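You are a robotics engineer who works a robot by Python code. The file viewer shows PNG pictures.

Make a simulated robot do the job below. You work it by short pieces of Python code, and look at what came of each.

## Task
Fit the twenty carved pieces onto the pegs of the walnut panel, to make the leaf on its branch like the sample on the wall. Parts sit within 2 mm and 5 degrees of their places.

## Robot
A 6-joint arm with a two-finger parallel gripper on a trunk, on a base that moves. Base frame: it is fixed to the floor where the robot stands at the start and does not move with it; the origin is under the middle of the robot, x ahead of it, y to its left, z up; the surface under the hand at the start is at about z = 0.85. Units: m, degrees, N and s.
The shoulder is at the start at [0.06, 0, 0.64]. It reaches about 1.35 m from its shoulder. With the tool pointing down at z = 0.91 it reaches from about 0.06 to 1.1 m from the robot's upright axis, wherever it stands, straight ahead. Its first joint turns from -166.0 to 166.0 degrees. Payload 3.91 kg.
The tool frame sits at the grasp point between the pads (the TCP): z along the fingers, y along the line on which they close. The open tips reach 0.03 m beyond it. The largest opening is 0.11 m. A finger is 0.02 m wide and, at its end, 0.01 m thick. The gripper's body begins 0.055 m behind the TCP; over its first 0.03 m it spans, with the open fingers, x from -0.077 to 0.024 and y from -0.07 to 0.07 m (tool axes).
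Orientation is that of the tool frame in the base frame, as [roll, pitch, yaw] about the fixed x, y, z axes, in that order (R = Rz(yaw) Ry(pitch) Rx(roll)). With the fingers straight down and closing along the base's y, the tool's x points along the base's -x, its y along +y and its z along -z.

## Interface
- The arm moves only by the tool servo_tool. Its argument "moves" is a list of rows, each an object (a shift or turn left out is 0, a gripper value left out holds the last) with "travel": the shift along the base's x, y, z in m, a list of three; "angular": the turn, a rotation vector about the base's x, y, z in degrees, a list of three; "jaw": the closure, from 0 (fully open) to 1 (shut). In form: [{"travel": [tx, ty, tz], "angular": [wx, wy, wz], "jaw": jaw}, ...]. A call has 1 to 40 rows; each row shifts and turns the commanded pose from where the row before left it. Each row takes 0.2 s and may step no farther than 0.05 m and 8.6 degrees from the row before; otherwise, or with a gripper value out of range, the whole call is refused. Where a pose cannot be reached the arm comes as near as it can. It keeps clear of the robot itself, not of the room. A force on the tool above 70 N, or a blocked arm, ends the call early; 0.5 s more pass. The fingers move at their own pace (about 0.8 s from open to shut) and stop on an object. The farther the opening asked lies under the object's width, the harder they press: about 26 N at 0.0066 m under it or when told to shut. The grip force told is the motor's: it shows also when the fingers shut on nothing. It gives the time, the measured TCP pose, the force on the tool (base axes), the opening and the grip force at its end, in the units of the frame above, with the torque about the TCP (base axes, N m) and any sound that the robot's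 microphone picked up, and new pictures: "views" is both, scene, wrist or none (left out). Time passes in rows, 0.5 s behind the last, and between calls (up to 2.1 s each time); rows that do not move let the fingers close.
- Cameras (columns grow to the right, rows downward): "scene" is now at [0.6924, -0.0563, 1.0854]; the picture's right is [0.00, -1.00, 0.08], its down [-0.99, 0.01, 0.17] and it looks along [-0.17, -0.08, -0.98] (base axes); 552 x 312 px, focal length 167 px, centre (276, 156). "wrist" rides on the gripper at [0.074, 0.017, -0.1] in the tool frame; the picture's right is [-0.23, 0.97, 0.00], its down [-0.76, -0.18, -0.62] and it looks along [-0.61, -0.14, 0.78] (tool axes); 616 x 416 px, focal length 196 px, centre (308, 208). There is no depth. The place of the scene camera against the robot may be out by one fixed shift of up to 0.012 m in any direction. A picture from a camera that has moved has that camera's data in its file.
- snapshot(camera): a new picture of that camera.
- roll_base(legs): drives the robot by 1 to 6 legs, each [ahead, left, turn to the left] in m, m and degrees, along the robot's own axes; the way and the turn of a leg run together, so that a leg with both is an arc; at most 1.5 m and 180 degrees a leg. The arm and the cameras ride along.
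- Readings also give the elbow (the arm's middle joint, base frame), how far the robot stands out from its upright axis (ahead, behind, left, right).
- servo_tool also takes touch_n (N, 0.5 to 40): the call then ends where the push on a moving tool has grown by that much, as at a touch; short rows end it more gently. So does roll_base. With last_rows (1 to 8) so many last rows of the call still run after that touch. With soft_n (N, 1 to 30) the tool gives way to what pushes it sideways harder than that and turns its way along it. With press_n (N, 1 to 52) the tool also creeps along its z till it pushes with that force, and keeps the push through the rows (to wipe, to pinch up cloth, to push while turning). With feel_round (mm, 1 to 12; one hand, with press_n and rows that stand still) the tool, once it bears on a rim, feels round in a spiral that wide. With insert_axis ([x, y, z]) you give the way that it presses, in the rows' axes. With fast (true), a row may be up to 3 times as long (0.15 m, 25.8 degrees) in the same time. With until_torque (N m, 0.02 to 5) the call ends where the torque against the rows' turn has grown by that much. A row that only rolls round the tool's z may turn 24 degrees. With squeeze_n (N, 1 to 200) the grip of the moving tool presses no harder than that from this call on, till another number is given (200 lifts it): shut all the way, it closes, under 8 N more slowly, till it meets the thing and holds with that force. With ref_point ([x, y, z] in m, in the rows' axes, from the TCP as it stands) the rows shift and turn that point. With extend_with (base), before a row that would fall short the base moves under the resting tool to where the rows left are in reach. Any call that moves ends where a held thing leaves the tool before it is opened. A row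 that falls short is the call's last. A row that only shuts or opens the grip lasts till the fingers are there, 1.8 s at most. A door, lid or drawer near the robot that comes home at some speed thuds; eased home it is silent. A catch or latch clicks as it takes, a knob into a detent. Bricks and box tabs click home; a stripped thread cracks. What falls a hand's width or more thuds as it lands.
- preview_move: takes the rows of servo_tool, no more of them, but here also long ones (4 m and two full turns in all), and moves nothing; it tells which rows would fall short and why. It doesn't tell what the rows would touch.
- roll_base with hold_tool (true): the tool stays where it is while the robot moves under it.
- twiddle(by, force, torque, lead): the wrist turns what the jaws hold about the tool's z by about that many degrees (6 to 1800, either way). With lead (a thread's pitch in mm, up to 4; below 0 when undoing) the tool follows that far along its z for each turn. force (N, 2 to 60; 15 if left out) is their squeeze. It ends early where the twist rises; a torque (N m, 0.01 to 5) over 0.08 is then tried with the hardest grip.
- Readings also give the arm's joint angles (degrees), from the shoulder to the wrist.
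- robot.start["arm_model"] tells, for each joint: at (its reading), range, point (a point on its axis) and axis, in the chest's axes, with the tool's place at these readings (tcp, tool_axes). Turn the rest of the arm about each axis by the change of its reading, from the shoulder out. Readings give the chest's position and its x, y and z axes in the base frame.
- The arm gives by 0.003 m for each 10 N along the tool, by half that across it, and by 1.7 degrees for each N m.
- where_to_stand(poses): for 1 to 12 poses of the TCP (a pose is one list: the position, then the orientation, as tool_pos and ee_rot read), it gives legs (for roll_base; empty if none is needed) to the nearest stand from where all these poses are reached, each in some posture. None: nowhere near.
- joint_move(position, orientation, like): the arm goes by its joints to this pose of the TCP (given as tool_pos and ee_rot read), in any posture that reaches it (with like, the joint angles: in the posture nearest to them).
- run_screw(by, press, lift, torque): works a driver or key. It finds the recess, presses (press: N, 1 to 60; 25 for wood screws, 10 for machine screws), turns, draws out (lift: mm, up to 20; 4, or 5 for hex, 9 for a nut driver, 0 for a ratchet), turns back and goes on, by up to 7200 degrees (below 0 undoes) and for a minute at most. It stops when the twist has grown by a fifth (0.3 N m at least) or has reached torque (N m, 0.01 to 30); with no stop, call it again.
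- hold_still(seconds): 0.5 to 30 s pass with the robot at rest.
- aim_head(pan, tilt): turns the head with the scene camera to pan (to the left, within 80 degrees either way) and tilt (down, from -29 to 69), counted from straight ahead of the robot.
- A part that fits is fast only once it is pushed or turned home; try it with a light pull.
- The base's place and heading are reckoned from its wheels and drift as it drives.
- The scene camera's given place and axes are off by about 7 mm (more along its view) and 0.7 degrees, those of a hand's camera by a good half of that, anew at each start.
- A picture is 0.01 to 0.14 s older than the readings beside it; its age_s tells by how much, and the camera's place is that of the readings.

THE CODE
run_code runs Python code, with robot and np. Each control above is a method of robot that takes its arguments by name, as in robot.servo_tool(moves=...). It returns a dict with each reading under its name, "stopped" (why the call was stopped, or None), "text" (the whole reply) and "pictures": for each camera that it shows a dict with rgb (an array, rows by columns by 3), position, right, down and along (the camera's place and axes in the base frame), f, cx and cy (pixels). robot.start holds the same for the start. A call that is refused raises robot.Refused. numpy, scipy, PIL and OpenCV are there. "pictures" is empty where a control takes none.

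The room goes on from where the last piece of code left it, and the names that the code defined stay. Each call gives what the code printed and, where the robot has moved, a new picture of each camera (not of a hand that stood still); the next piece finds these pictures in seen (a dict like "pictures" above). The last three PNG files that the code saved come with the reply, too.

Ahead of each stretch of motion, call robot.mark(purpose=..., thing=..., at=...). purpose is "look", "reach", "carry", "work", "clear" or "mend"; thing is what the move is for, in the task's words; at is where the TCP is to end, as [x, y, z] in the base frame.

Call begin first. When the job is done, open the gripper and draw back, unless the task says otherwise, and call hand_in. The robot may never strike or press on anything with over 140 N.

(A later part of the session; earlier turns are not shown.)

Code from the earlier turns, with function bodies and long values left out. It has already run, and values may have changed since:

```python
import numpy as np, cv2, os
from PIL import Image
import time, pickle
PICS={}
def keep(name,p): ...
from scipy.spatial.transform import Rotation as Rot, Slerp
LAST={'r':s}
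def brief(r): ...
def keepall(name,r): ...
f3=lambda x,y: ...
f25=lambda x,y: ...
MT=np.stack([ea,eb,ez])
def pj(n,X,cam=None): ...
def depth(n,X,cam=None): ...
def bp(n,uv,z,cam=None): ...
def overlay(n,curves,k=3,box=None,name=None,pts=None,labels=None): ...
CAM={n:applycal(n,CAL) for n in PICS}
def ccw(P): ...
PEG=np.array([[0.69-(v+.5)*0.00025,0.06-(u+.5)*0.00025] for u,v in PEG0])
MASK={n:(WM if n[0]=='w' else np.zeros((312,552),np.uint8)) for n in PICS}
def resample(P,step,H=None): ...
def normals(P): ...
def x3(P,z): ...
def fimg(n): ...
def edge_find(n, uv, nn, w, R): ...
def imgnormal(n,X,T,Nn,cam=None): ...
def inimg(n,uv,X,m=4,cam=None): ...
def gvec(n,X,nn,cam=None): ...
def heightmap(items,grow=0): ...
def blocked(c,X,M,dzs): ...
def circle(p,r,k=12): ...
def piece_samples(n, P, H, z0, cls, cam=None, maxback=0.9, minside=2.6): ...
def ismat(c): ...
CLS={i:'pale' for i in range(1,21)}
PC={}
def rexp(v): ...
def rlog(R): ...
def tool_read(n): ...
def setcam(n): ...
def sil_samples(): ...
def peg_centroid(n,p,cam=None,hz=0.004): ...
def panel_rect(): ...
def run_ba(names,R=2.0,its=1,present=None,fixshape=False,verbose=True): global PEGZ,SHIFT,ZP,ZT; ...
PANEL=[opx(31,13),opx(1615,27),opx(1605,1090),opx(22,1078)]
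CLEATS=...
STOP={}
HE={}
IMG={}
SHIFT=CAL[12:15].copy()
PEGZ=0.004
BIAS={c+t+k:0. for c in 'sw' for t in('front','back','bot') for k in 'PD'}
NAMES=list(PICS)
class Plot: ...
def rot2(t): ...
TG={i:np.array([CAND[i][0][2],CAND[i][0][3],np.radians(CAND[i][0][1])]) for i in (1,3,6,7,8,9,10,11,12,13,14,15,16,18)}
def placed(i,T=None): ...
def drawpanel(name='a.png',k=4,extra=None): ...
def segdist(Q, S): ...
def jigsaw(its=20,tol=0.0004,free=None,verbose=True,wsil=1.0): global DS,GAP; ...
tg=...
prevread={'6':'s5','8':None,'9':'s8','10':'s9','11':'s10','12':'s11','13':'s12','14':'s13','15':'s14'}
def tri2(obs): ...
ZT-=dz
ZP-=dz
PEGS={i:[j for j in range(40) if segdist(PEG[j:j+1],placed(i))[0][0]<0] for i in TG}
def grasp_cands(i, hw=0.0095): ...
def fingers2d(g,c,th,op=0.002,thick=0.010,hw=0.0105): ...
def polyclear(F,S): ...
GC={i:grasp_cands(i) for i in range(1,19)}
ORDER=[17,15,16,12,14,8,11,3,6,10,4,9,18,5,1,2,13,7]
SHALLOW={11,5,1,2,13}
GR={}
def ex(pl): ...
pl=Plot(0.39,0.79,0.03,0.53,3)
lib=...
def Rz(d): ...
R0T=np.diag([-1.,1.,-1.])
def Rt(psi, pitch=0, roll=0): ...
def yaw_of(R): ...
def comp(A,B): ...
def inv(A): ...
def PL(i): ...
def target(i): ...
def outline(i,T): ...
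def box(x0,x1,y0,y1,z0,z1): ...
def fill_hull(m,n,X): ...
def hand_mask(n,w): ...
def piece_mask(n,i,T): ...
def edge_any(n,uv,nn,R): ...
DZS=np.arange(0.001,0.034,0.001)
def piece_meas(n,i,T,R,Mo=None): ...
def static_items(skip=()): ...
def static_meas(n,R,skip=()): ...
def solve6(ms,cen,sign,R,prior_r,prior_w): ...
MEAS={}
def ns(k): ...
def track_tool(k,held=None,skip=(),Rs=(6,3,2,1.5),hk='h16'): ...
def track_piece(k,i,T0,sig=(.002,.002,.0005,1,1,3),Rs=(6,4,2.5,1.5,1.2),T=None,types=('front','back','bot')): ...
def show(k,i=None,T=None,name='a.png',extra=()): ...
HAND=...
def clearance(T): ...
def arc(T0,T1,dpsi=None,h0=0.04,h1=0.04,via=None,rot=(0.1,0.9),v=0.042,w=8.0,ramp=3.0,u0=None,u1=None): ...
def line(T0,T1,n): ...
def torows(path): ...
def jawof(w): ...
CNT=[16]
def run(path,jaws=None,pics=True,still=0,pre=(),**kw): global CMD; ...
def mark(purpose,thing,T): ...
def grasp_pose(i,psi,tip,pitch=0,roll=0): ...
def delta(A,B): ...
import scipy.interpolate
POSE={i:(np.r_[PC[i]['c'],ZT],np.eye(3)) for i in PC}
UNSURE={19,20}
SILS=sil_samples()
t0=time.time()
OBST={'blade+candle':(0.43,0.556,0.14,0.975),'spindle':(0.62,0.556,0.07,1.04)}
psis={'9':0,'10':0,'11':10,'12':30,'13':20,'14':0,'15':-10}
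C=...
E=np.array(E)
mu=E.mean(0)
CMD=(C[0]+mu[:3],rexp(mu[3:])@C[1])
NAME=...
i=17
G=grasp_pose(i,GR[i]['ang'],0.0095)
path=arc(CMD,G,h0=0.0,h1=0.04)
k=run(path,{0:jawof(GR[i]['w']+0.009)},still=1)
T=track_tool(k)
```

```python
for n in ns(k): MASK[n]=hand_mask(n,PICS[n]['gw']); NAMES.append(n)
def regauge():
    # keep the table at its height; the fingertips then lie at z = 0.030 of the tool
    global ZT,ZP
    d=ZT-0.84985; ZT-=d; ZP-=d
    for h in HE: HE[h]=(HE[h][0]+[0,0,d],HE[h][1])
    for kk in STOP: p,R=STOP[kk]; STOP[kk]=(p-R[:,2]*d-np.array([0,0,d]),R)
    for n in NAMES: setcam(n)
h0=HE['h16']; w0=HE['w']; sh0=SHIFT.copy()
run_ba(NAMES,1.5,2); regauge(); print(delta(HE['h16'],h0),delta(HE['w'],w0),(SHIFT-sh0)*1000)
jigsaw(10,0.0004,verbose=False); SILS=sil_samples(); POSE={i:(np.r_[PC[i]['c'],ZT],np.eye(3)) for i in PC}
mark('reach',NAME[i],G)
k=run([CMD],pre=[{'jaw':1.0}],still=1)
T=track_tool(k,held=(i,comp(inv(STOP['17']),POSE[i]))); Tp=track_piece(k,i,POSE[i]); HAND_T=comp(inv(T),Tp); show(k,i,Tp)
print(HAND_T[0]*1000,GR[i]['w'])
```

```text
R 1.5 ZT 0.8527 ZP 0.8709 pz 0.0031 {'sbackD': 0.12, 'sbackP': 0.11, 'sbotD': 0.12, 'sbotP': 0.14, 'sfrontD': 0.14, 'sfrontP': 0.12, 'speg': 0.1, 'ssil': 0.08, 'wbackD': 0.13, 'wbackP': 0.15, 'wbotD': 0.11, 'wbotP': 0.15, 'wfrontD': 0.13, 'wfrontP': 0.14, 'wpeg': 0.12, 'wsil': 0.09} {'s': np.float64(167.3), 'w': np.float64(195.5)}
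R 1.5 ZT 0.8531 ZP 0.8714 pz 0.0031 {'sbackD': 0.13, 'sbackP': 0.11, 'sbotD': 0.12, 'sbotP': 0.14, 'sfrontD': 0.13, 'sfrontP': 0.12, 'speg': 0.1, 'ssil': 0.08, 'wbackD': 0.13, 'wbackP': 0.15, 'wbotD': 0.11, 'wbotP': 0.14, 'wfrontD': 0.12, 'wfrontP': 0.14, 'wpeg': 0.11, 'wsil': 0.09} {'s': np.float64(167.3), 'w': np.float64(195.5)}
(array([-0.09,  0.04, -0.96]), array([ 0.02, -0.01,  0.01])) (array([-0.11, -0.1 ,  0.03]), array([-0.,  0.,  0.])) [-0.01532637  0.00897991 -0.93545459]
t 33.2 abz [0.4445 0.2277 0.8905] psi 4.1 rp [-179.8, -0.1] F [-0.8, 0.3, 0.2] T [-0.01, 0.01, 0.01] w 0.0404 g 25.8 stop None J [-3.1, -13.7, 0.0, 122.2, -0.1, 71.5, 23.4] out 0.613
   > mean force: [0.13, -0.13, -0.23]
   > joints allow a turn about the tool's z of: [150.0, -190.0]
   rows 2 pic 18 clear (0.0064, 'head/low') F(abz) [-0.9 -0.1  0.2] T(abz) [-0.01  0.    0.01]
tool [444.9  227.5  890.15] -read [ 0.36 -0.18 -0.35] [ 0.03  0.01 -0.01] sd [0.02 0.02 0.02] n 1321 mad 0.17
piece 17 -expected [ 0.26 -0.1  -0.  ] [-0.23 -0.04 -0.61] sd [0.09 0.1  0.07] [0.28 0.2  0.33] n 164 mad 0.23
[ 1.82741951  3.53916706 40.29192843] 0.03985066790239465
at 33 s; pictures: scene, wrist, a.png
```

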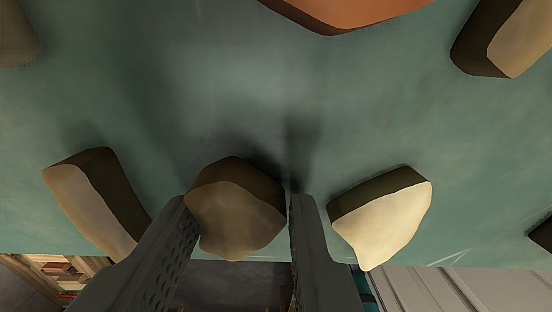

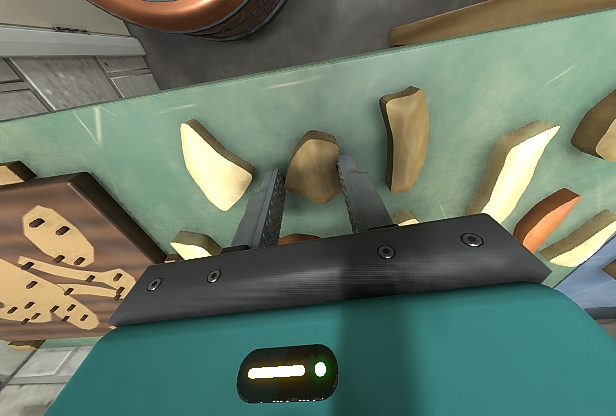

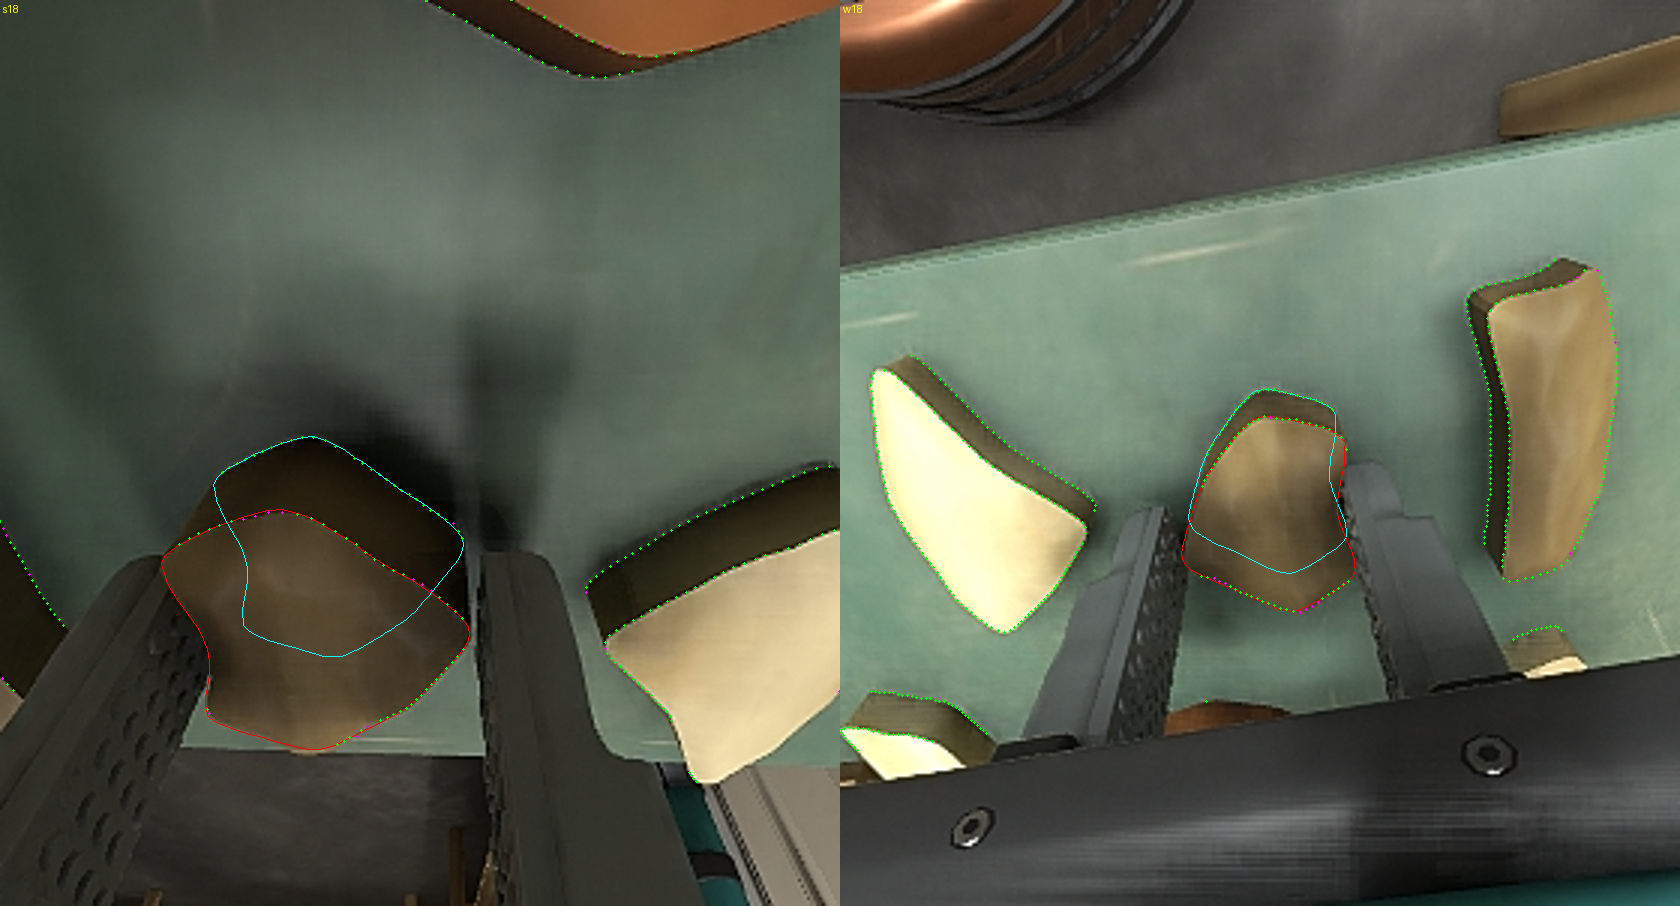

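```python
def level(T,z=None): return (np.r_[T[0][:2],T[0][2] if z is None else z],Rz(np.degrees(np.arctan2(T[1][1,0],T[1][0,0]))))
def above(i,h): t,R=target(i); return (t+[0,0,h],R)
def report(i,Tp):
    t,R=target(i); pg=x3((PEG[PEGS[i]]-TG[i][:2])@rot2(TG[i][2]),0); W=pg@Tp[1].T+Tp[0]
    print('   piece-target',*delta(Tp,(t,R)),'holes-pegs',((W-x3(PEG[PEGS[i]],ZP))*1000).round(2).tolist())
Tp=track_piece(k,i,POSE[i],sig=(.002,.002,.0001,.15,.15,3),T=Tp,Rs=(1.5,1.2)); HAND_T=comp(inv(T),Tp)
del POSE[i]
H=comp(above(i,0.012),inv(HAND_T)); mark('carry',NAME[i],comp(above(i,0),inv(HAND_T)))
path=arc(CMD,H,dpsi=150,h0=0.055,h1=0.03)
print(robot.preview_move(moves=torows(path))['text'])
k=run(path,still=1)
T=track_tool(k,held=(i,HAND_T)); print('arm err',*delta(T,H)); Tp=track_piece(k,i,comp(T,HAND_T),sig=(.001,.001,.0005,1,1,2),Rs=(3,2,1.5,1.2)); report(i,Tp); report(i,comp(T,HAND_T)); show(k,i,Tp)
```

```text
piece 17 -expected [ 0.23 -0.04  0.01] [-0.03  0.   -0.68] sd [0.07 0.07 0.05] [0.13 0.12 0.33] n 163 mad 0.23
every row is in reach
t 38.7 abz [ 0.5881 -0.0037  0.921 ] psi 154.5 rp [-179.8, 0.0] F [0.5, -0.8, 1.0] T [-0.02, -0.01, -0.05] w 0.0404 g 25.3 stop None J [27.6, -5.2, 0.0, 111.3, 0.1, 73.6, -157.7] out 0.597
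   > joints allow a turn about the tool's z of: [330.0, -10.0]
   rows 24 pic 19 clear (0.0064, 'head/low') F(abz) [ 0.8 -0.5  1. ] T(abz) [-0.01 -0.02 -0.05]
tool [588.61  -4.82 920.1 ] -read [ 0.56 -1.12 -0.9 ] [-0.12 -0.04 -0.01] sd [0.02 0.02 0.01] n 1898 mad 0.18
arm err [ 1.72 -0.04 -0.29] [-0.02  0.03 -0.21]
piece 17 -expected [-0.26 -0.06 -0.25] [0.09 0.46 0.29] sd [0.13 0.13 0.12] [0.33 0.34 0.51] n 94 mad 0.28
   piece-target [ 1.43 -0.12 11.46] [0.06 0.49 0.08] holes-pegs [[1.44, -0.1, 11.32], [1.42, -0.14, 11.61]]
   piece-target [ 1.69 -0.06 11.71] [-0.02  0.03 -0.21] holes-pegs [[1.65, -0.11, 11.71], [1.71, 0.0, 11.72]]
at 39 s; pictures: scene, wrist, a.png
```

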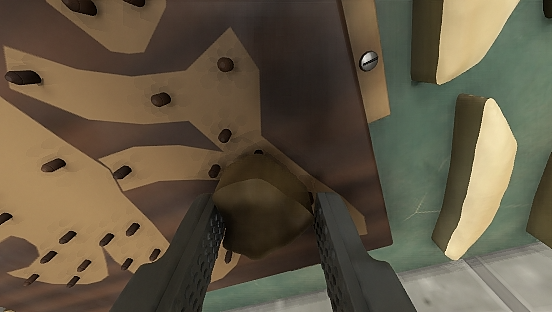

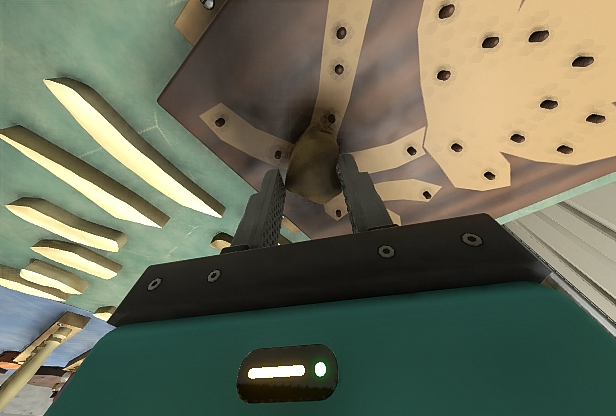

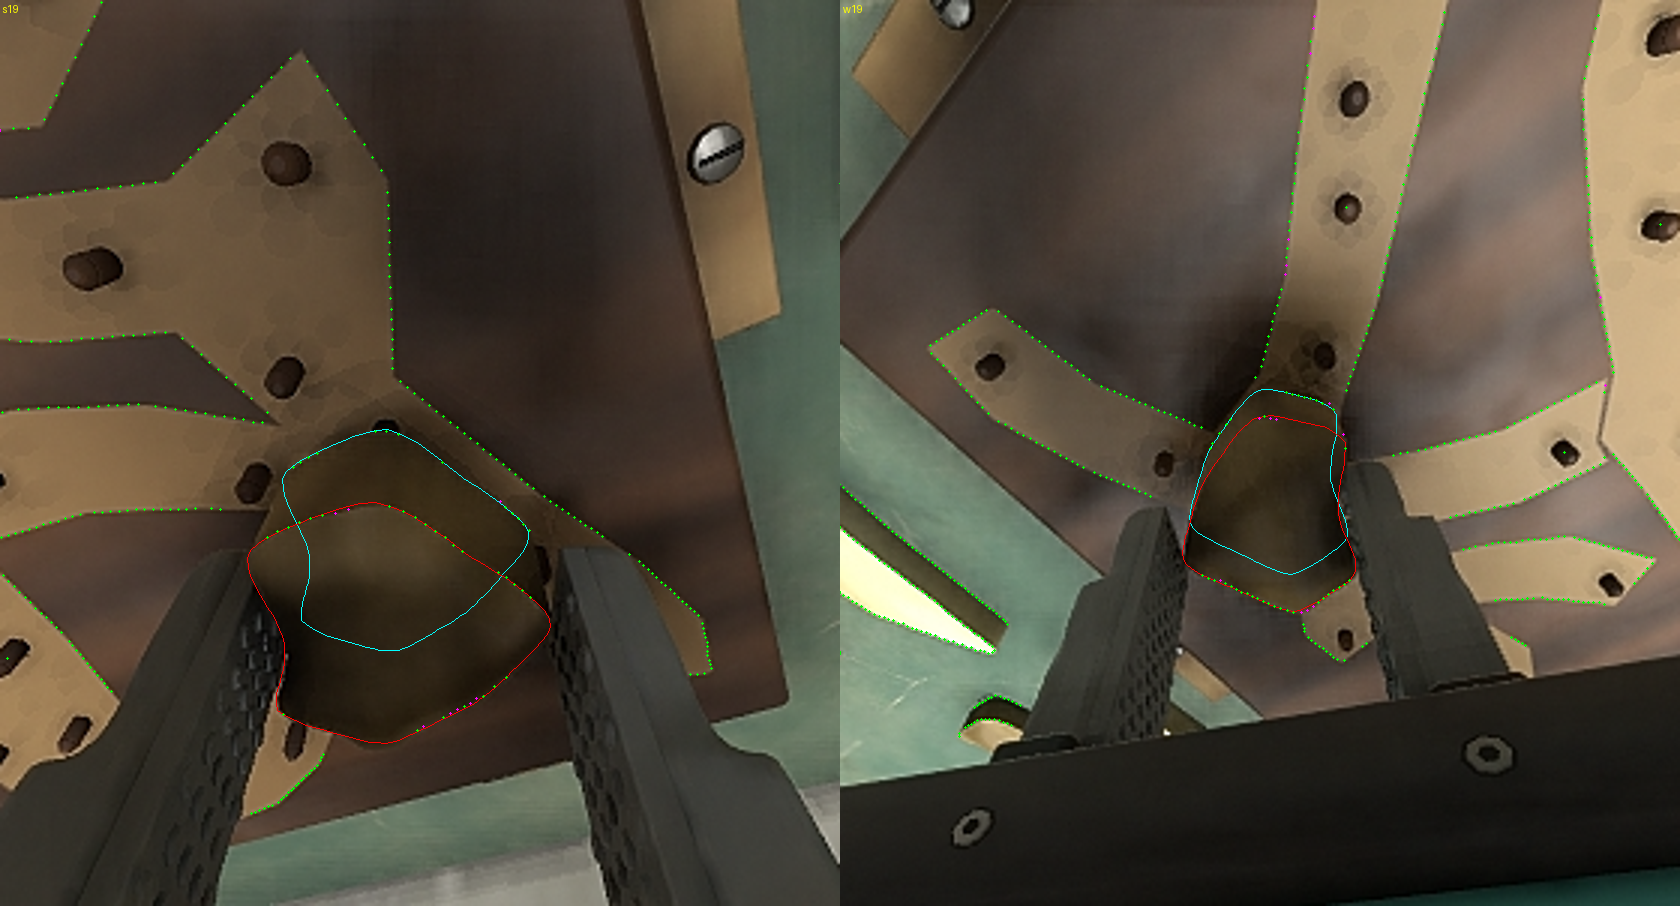

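```python
def fuse(A,B,f=0.5): return (A[0]*(1-f)+B[0]*f,rexp(f*rlog(B[1]@A[1].T))@A[1])
def cmd_for(goal,Tp,tilt=False):
    # commanded tool pose that takes the piece from its measured pose Tp to goal
    if not tilt: goal=(goal[0],Rz(np.degrees(np.arctan2(goal[1][1,0],goal[1][0,0])-np.arctan2(Tp[1][1,0],Tp[1][0,0])))@Tp[1])
    D=comp(goal,inv(Tp)); Tn=comp(D,T); return (CMD[0]+Tn[0]-T[0],D[1]@CMD[1])
Tp=fuse(comp(T,HAND_T),Tp,0.4)
A=cmd_for(above(i,0.009),Tp); B=cmd_for(above(i,0.004),Tp)
k=run(line(CMD,A,2)+line(A,B,3)[1:],still=2,touch_n=6)
T=track_tool(k,held=(i,HAND_T)); Tp=track_piece(k,i,comp(T,HAND_T),sig=(.001,.001,.0005,1,1,2),Rs=(3,2,1.5,1.2)); report(i,Tp); report(i,comp(T,HAND_T)); show(k,i,Tp)
```

```text
t 40.4 abz [ 0.5867 -0.0042  0.9154] psi 154.4 rp [-179.6, 0.0] F [1.5, 1.2, 3.1] T [0.07, -0.03, -0.04] w 0.0404 g 25.3 stop None J [27.7, -5.2, 0.0, 111.9, 0.3, 73.0, -157.9] out 0.595
   > mean force: [1.19, 1.52, 2.11]
   > joints allow a turn about the tool's z of: [330.0, -10.0]
   rows 7 pic 20 clear (0.0296, 'head/low') F(abz) [0.9 1.7 3.1] T(abz) [ 0.08  0.   -0.04]
tool [586.69  -4.98 914.46] -read [-0.05 -0.79 -0.94] [-0.1   0.07  0.02] sd [0.02 0.02 0.01] n 1834 mad 0.18
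piece 17 -expected [-0.16  0.   -0.12] [0.06 0.09 0.52] sd [0.1  0.13 0.1 ] [0.34 0.27 0.45] n 110 mad 0.22
   piece-target [-0.43 -0.07  5.94] [0.25 0.15 0.24] holes-pegs [[-0.38, -0.01, 5.86], [-0.45, -0.14, 6.02]]
   piece-target [-0.26 -0.07  6.06] [ 0.18  0.06 -0.28] holes-pegs [[-0.31, -0.14, 6.01], [-0.23, 0.01, 6.1]]
at 40 s; pictures: scene, wrist, a.png
```

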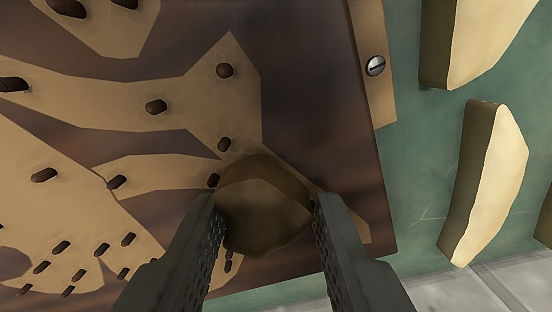

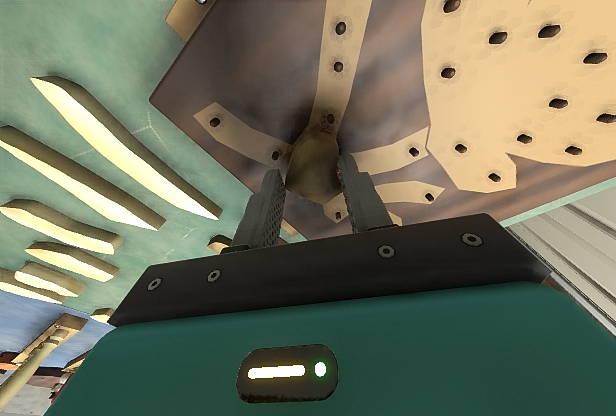

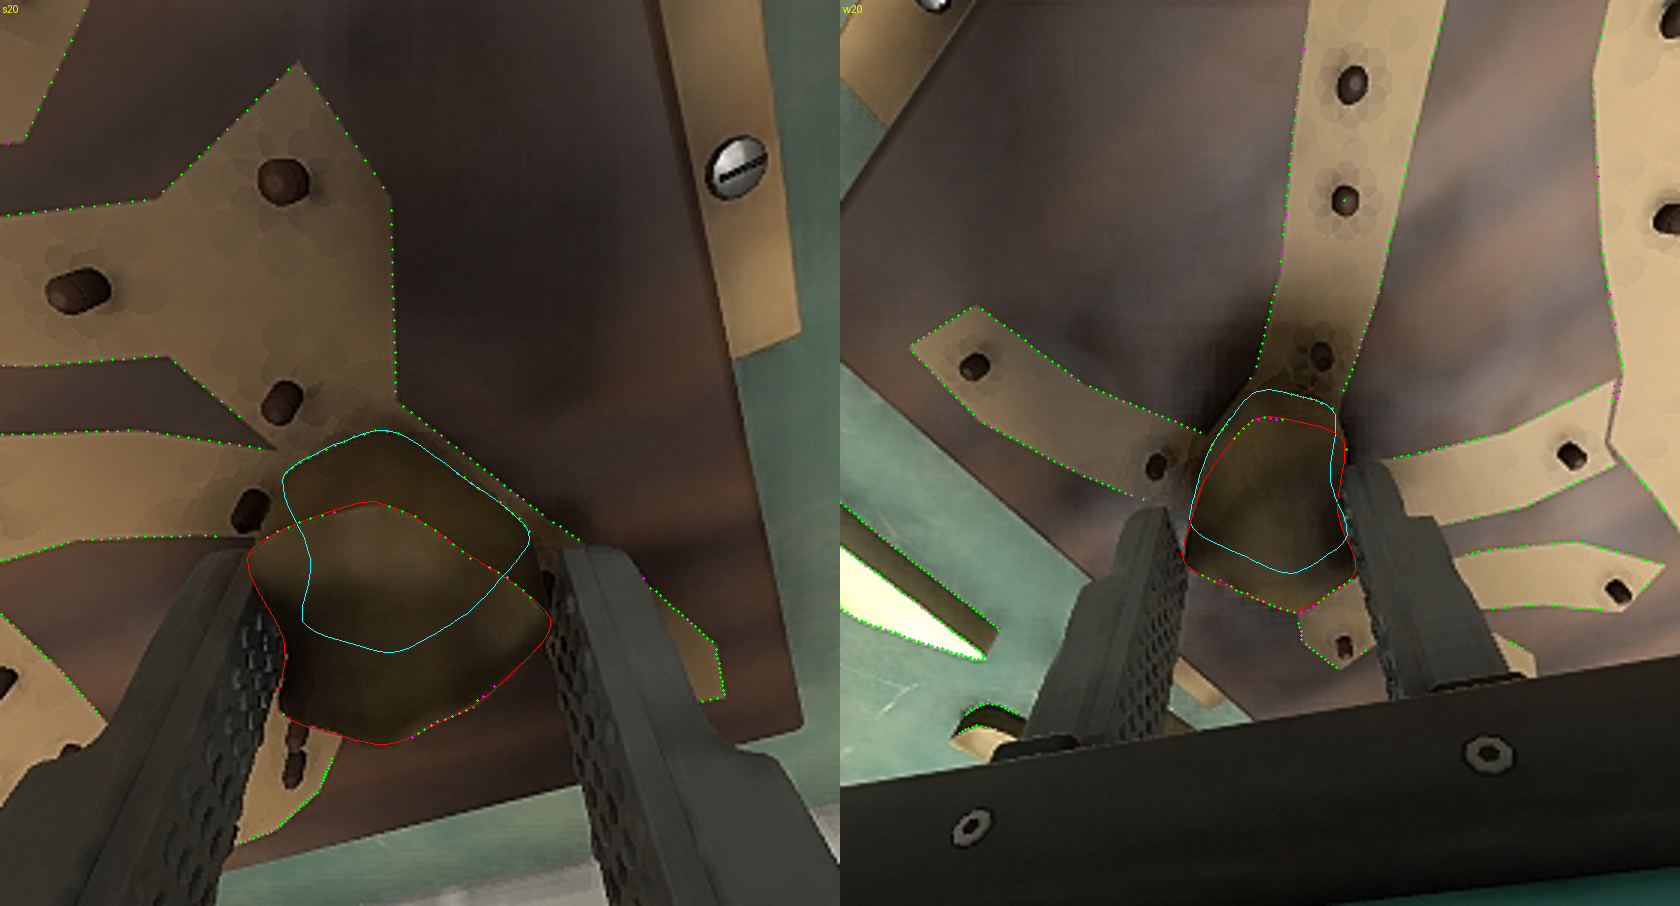

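```python
def shifted(T,d): return (T[0]+np.array(d),T[1])
def look(k,sig=(.001,.001,.001,1.5,1.5,2),Rs=(4,2.5,1.5,1.2),sh=True):
    global T,Tp
    T=track_tool(k,held=(i,HAND_T)); print('   arm err',*delta(T,CMD)); Tp=track_piece(k,i,comp(T,HAND_T),sig=sig,Rs=Rs); report(i,Tp); report(i,comp(T,HAND_T))
    if sh: show(k,i,Tp)
mark('work',NAME[i],comp(above(i,0),inv(HAND_T)))
k=run(line(CMD,shifted(CMD,[0,0,-0.007]),4),still=2,touch_n=25)
look(k)
```

```text
t 41.8 abz [ 0.5865 -0.004   0.9071] psi 154.4 rp [-179.7, -0.1] F [2.8, 1.2, 5.0] T [0.02, -0.05, -0.04] w 0.0404 g 26.1 stop None J [27.7, -5.1, 0.0, 112.5, 0.2, 72.2, -157.7] out 0.596
   > mean force: [3.38, 1.55, 5.11]
   > joints allow a turn about the tool's z of: [330.0, -10.0]
   rows 6 pic 21 clear (0.0226, 'head/low') F(abz) [2.1 2.2 5. ] T(abz) [ 0.04 -0.04 -0.04]
tool [586.59  -4.65 908.15] -read [ 0.07 -0.69  1.05] [-0.1   0.02  0.01] sd [0.02 0.02 0.01] n 1692 mad 0.19
   arm err [1.29 0.05 2.38] [ 0.05 -0.04 -0.39]
piece 17 -expected [-0.16 -0.17 -0.02] [-0.36  0.08  0.4 ] sd [0.1  0.13 0.09] [0.34 0.26 0.4 ] n 121 mad 0.26
   piece-target [-0.45 -0.   -0.26] [-0.31  0.04  0.11] holes-pegs [[-0.43, 0.03, -0.21], [-0.46, -0.03, -0.28]]
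   piece-target [-0.29  0.17 -0.24] [ 0.05 -0.04 -0.29] holes-pegs [[-0.34, 0.09, -0.24], [-0.26, 0.25, -0.24]]
at 42 s; pictures: scene, wrist, a.png
```

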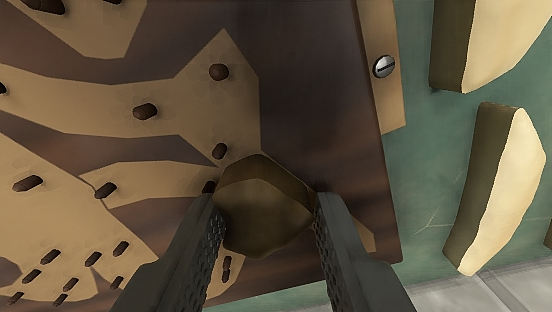

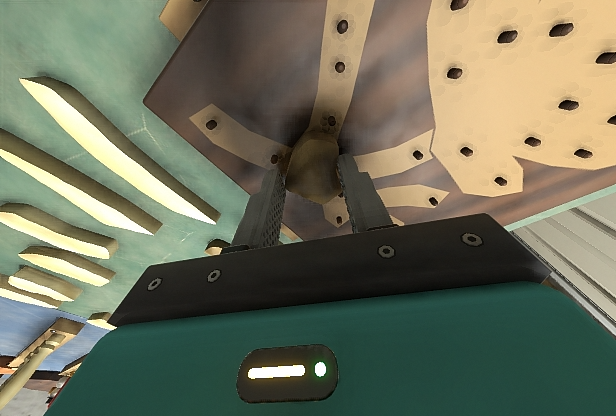

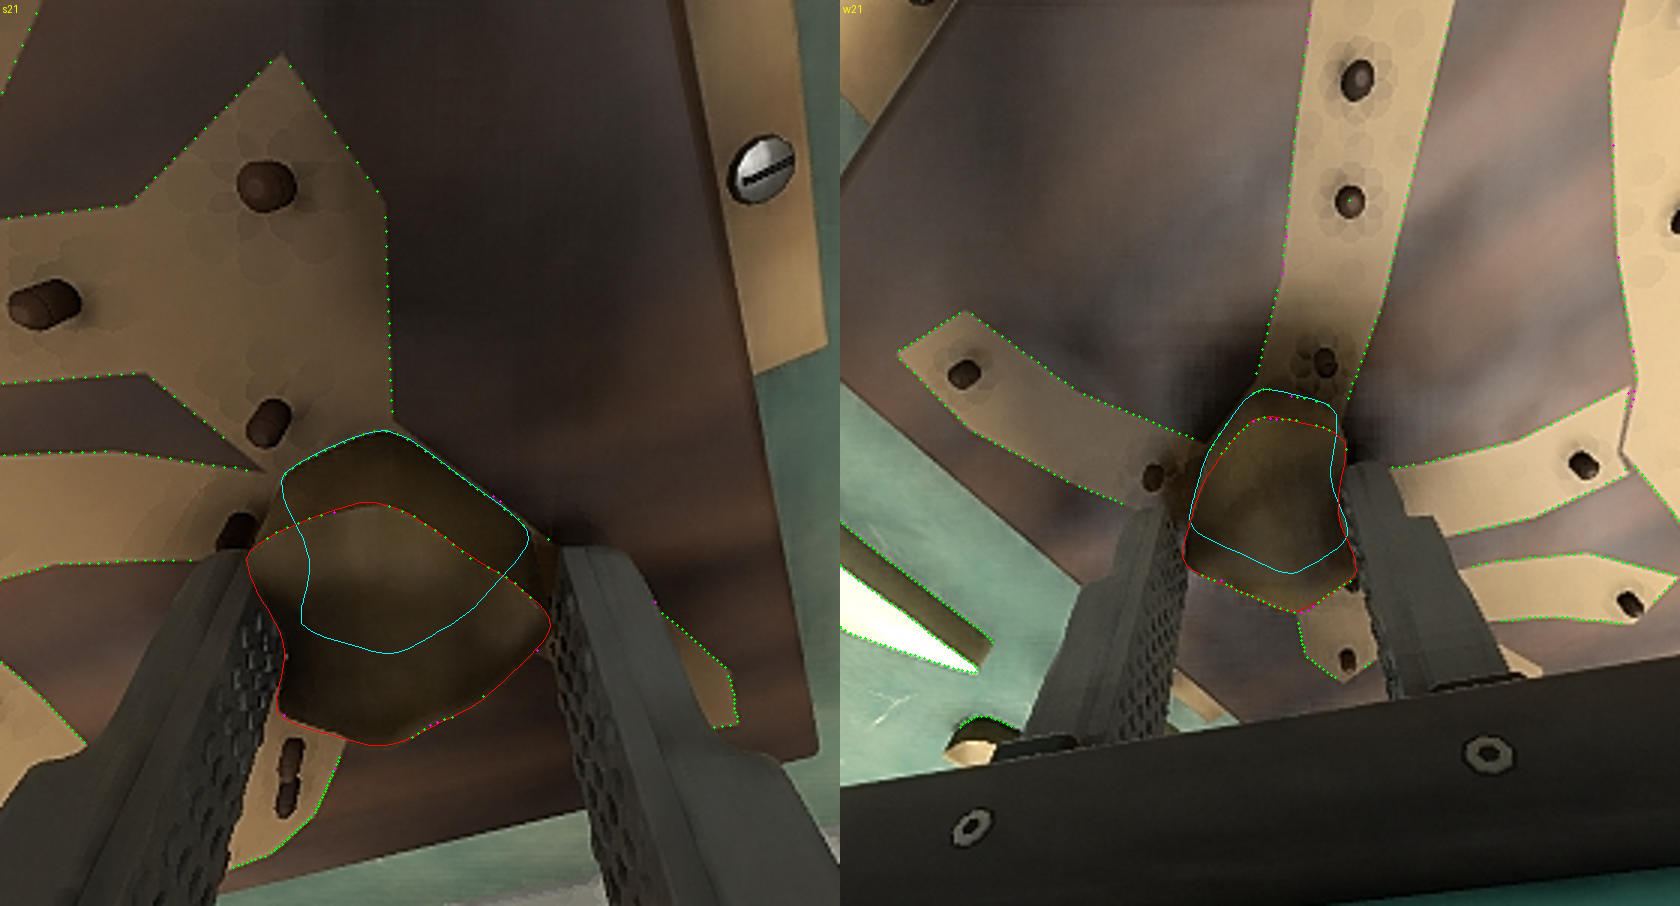

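```python
k=run(line(CMD,shifted(CMD,[0.0004,0.0002,-0.003]),2),still=2,pics=False)
k=run(line(CMD,shifted(CMD,[0,0,0.0075]),3),still=3)
look(k)
```

```text
t 42.7 abz [ 0.5865 -0.0039  0.9071] psi 154.4 rp [-179.9, -0.3] F [0.6, -0.2, 13.6] T [0.0, 0.07, -0.02] w 0.0404 g 25.8 stop None J [27.6, -5.0, 0.0, 112.5, 0.0, 72.3, -157.6] out 0.596
   > mean force: [1.83, -0.03, 12.92]
   > joints allow a turn about the tool's z of: [330.0, -10.0]
   rows 4 pic None clear (0.0196, 'head/low') F(abz) [ 0.6  0.1 13.6] T(abz) [-0.03  0.06 -0.02]
t 44.0 abz [ 0.5867 -0.004   0.9109] psi 154.5 rp [-179.8, -0.2] F [1.1, 1.6, -0.3] T [0.04, -0.03, 0.0] w 0.0404 g 25.4 stop None J [27.7, -5.2, 0.0, 112.4, 0.2, 72.5, -157.8] out 0.596
   > mean force: [0.19, 0.31, -0.21]
   > joints allow a turn about the tool's z of: [330.0, -10.0]
   rows 6 pic 22 clear (0.0196, 'head/low') F(abz) [ 0.3  1.9 -0.3] T(abz) [ 0.05 -0.01  0.  ]
tool [586.71  -4.66 910.01] -read [ 0.05 -0.65 -0.89] [ 0.05  0.08 -0.05] sd [0.02 0.02 0.01] n 1730 mad 0.19
   arm err [ 1.01 -0.16 -0.27] [ 0.07 -0.03 -0.35]
piece 17 -expected [-0.19 -0.02 -0.07] [0.01 0.08 0.46] sd [0.1  0.13 0.09] [0.34 0.25 0.4 ] n 120 mad 0.21
   piece-target [-0.37  0.14  1.55] [0.08 0.06 0.21] holes-pegs [[-0.33, 0.2, 1.52], [-0.39, 0.08, 1.57]]
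   piece-target [-0.18  0.16  1.62] [ 0.07 -0.03 -0.25] holes-pegs [[-0.23, 0.1, 1.61], [-0.15, 0.24, 1.62]]
at 44 s; pictures: scene, wrist, a.png
```

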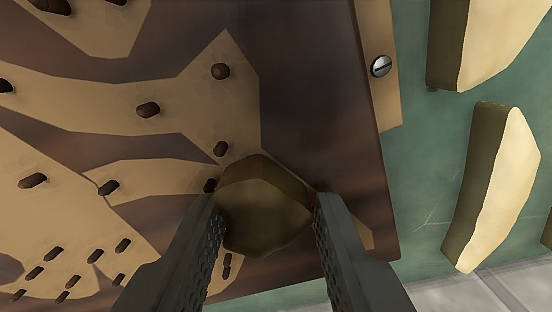

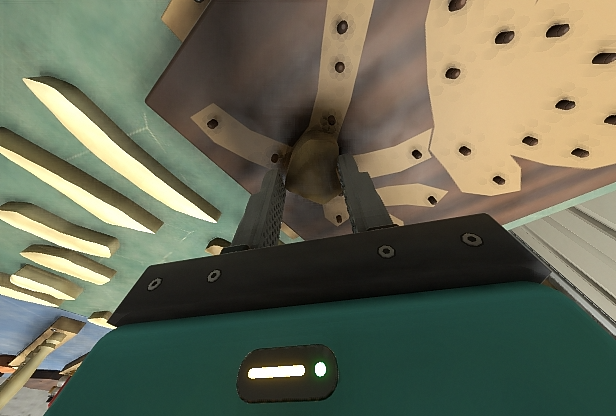

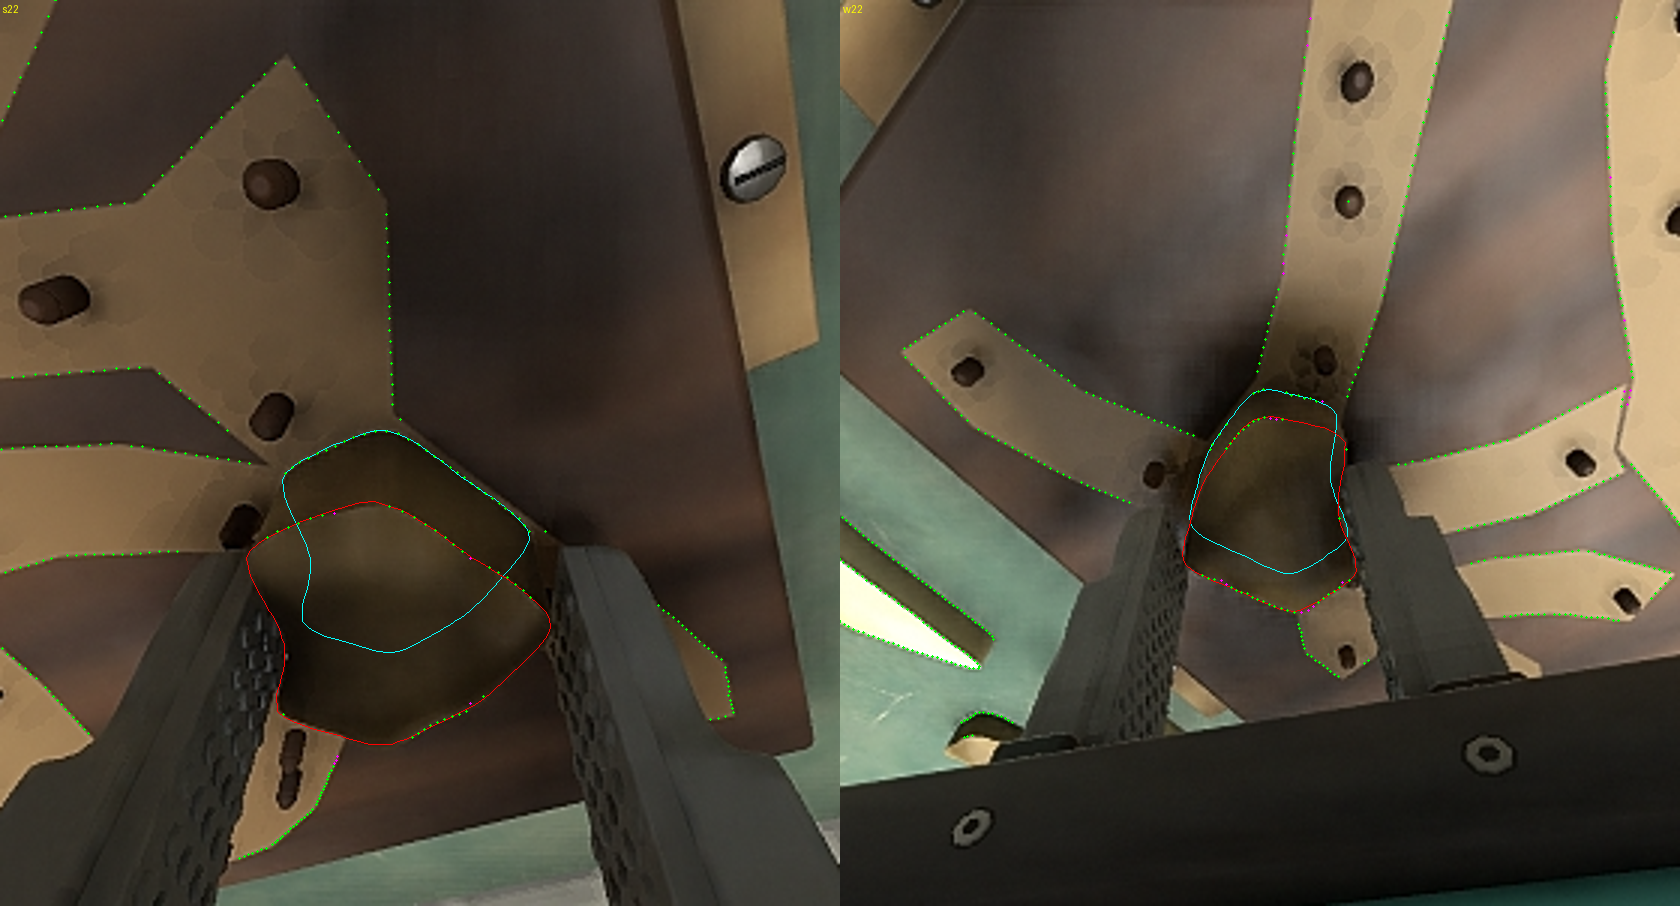

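```python
mark('work',NAME[i],comp(above(i,0),inv(HAND_T)))
C0=CMD; U=shifted(C0,[0,0,0.008]); D=shifted(C0,[0,0,-0.002])
k=run(line(C0,U,2)+line(U,D,4)[1:],pics=False)
k=run(line(CMD,shifted(CMD,[0,0,-0.012]),4),still=3)
look(k)
```

```text
t 45.6 abz [ 0.5852 -0.0045  0.9086] psi 154.5 rp [-179.8, -0.2] F [2.1, 0.9, 1.2] T [0.07, -0.07, -0.03] w 0.0405 g 25.9 stop None J [27.7, -5.2, 0.0, 112.5, 0.2, 72.3, -157.8] out 0.596
   > joints allow a turn about the tool's z of: [330.0, -10.0]
   rows 6 pic None clear (0.0251, 'head/low') F(abz) [1.5 1.7 1.2] T(abz) [ 0.09 -0.03 -0.03]
t 47.0 abz [ 0.5862 -0.0041  0.9051] psi 154.5 rp [-179.9, -0.4] F [1.7, 0.3, 23.4] T [0.02, 0.06, 0.0] w 0.0406 g 26.0 stop None J [27.6, -5.0, 0.0, 112.7, 0.1, 71.9, -157.7] out 0.596
   > mean force: [2.21, 1.03, 23.35]
   > joints allow a turn about the tool's z of: [330.0, -10.0]
   rows 7 pic 23 clear (0.0131, 'head/low') F(abz) [ 1.4  1.  23.4] T(abz) [-0.01  0.06  0.  ]
tool [586.62  -4.54 906.12] -read [ 0.46 -0.42  1.02] [0.08 0.12 0.03] sd [0.02 0.02 0.01] n 1651 mad 0.20
   arm err [ 0.92 -0.04  9.84] [-0.07 -0.13 -0.27]
piece 17 -expected [-0.29 -0.29  1.86] [-0.55  0.36  0.07] sd [0.11 0.13 0.1 ] [0.36 0.29 0.4 ] n 113 mad 0.33
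   piece-target [-0.48 -0.1  -0.4 ] [-0.63  0.23 -0.1 ] holes-pegs [[-0.5, -0.13, -0.35], [-0.47, -0.07, -0.41]]
   piece-target [-0.19  0.19 -2.26] [-0.07 -0.13 -0.17] holes-pegs [[-0.22, 0.14, -2.21], [-0.17, 0.23, -2.31]]
at 47 s; pictures: scene, wrist, a.png
```

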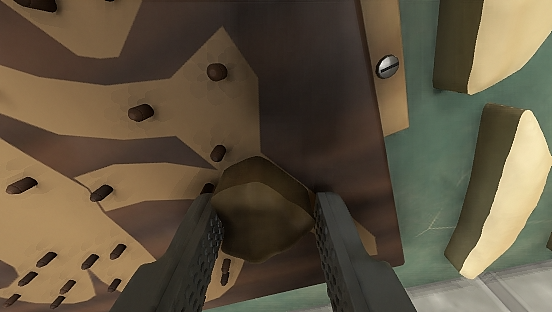

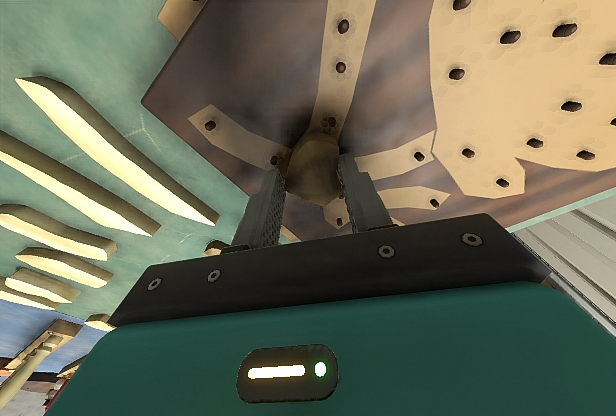

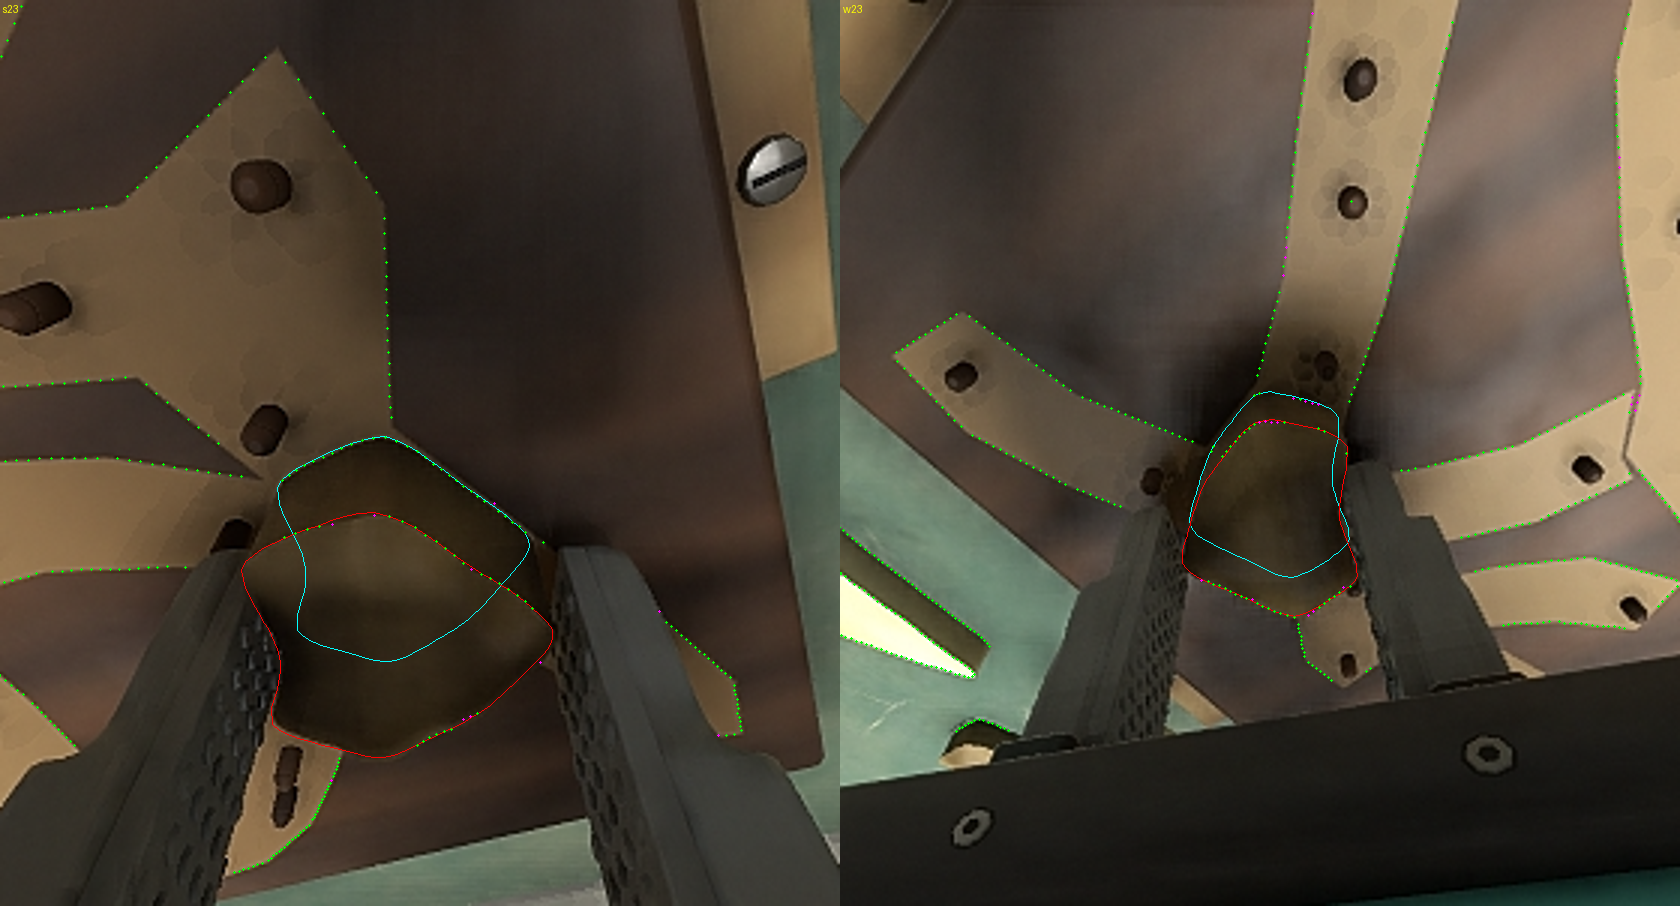

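```python
HAND_T=comp(inv(T),fuse(Tp,level(Tp),1))
k=run(line(CMD,shifted(CMD,[0.0004,0,0.0098]),3),still=2,pics=False)
k=run(line(CMD,shifted(CMD,[0,0,0.0016]),4),still=3,touch_n=2)
look(k)
```

```text
t 48.1 abz [ 0.5862 -0.0042  0.9051] psi 154.5 rp [-179.8, -0.3] F [2.2, 1.8, 0.1] T [0.04, -0.06, -0.04] w 0.0403 g 25.9 stop None J [27.7, -5.1, 0.0, 112.7, 0.2, 72.0, -157.8] out 0.596
   > mean force: [1.17, 1.68, 1.36]
   > joints allow a turn about the tool's z of: [330.0, -10.0]
   rows 5 pic None clear (0.0131, 'head/low') F(abz) [1.3 2.5 0.1] T(abz) [ 0.06 -0.04 -0.04]
t 49.2 abz [ 0.5862 -0.0043  0.9052] psi 154.4 rp [-179.7, -0.3] F [2.2, 2.1, 1.5] T [0.05, -0.1, -0.05] w 0.0403 g 26.1 stop stopped in row 3: the force on the tool changed by as much as was asked; the commanded pose now lies on the row's line, as far along as the tool got J [27.7, -5.1, 0.0, 112.7, 0.3, 72.0, -157.8] out 0.596
   > joints allow a turn about the tool's z of: [330.0, -10.0]
   > stopped in row 3: the force on the tool changed by as much as was asked; the commanded pose now lies on the row's line, as far along as the tool got
   !! commanded pose unsure
   rows 7 pic 24 clear (0.0229, 'head/low') F(abz) [1.1 2.8 1.5] T(abz) [ 0.09 -0.07 -0.05]
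tool [586.64  -4.71 906.19] -read [ 0.4  -0.41  0.99] [0.04 0.16 0.01] sd [0.02 0.02 0.01] n 1647 mad 0.20
   arm err [ 0.4  -0.41  0.99] [0.04 0.16 0.01]
piece 17 -expected [-0.04  0.04  0.05] [-0.61  0.27 -0.  ] sd [0.11 0.13 0.1 ] [0.35 0.28 0.39] n 118 mad 0.30
   piece-target [-0.54 -0.11 -0.29] [-0.42  0.32 -0.23] holes-pegs [[-0.58, -0.17, -0.3], [-0.51, -0.05, -0.26]]
   piece-target [-0.5  -0.15 -0.34] [ 0.18  0.05 -0.22] holes-pegs [[-0.54, -0.21, -0.39], [-0.47, -0.09, -0.31]]
at 49 s; pictures: scene, wrist, a.png
```

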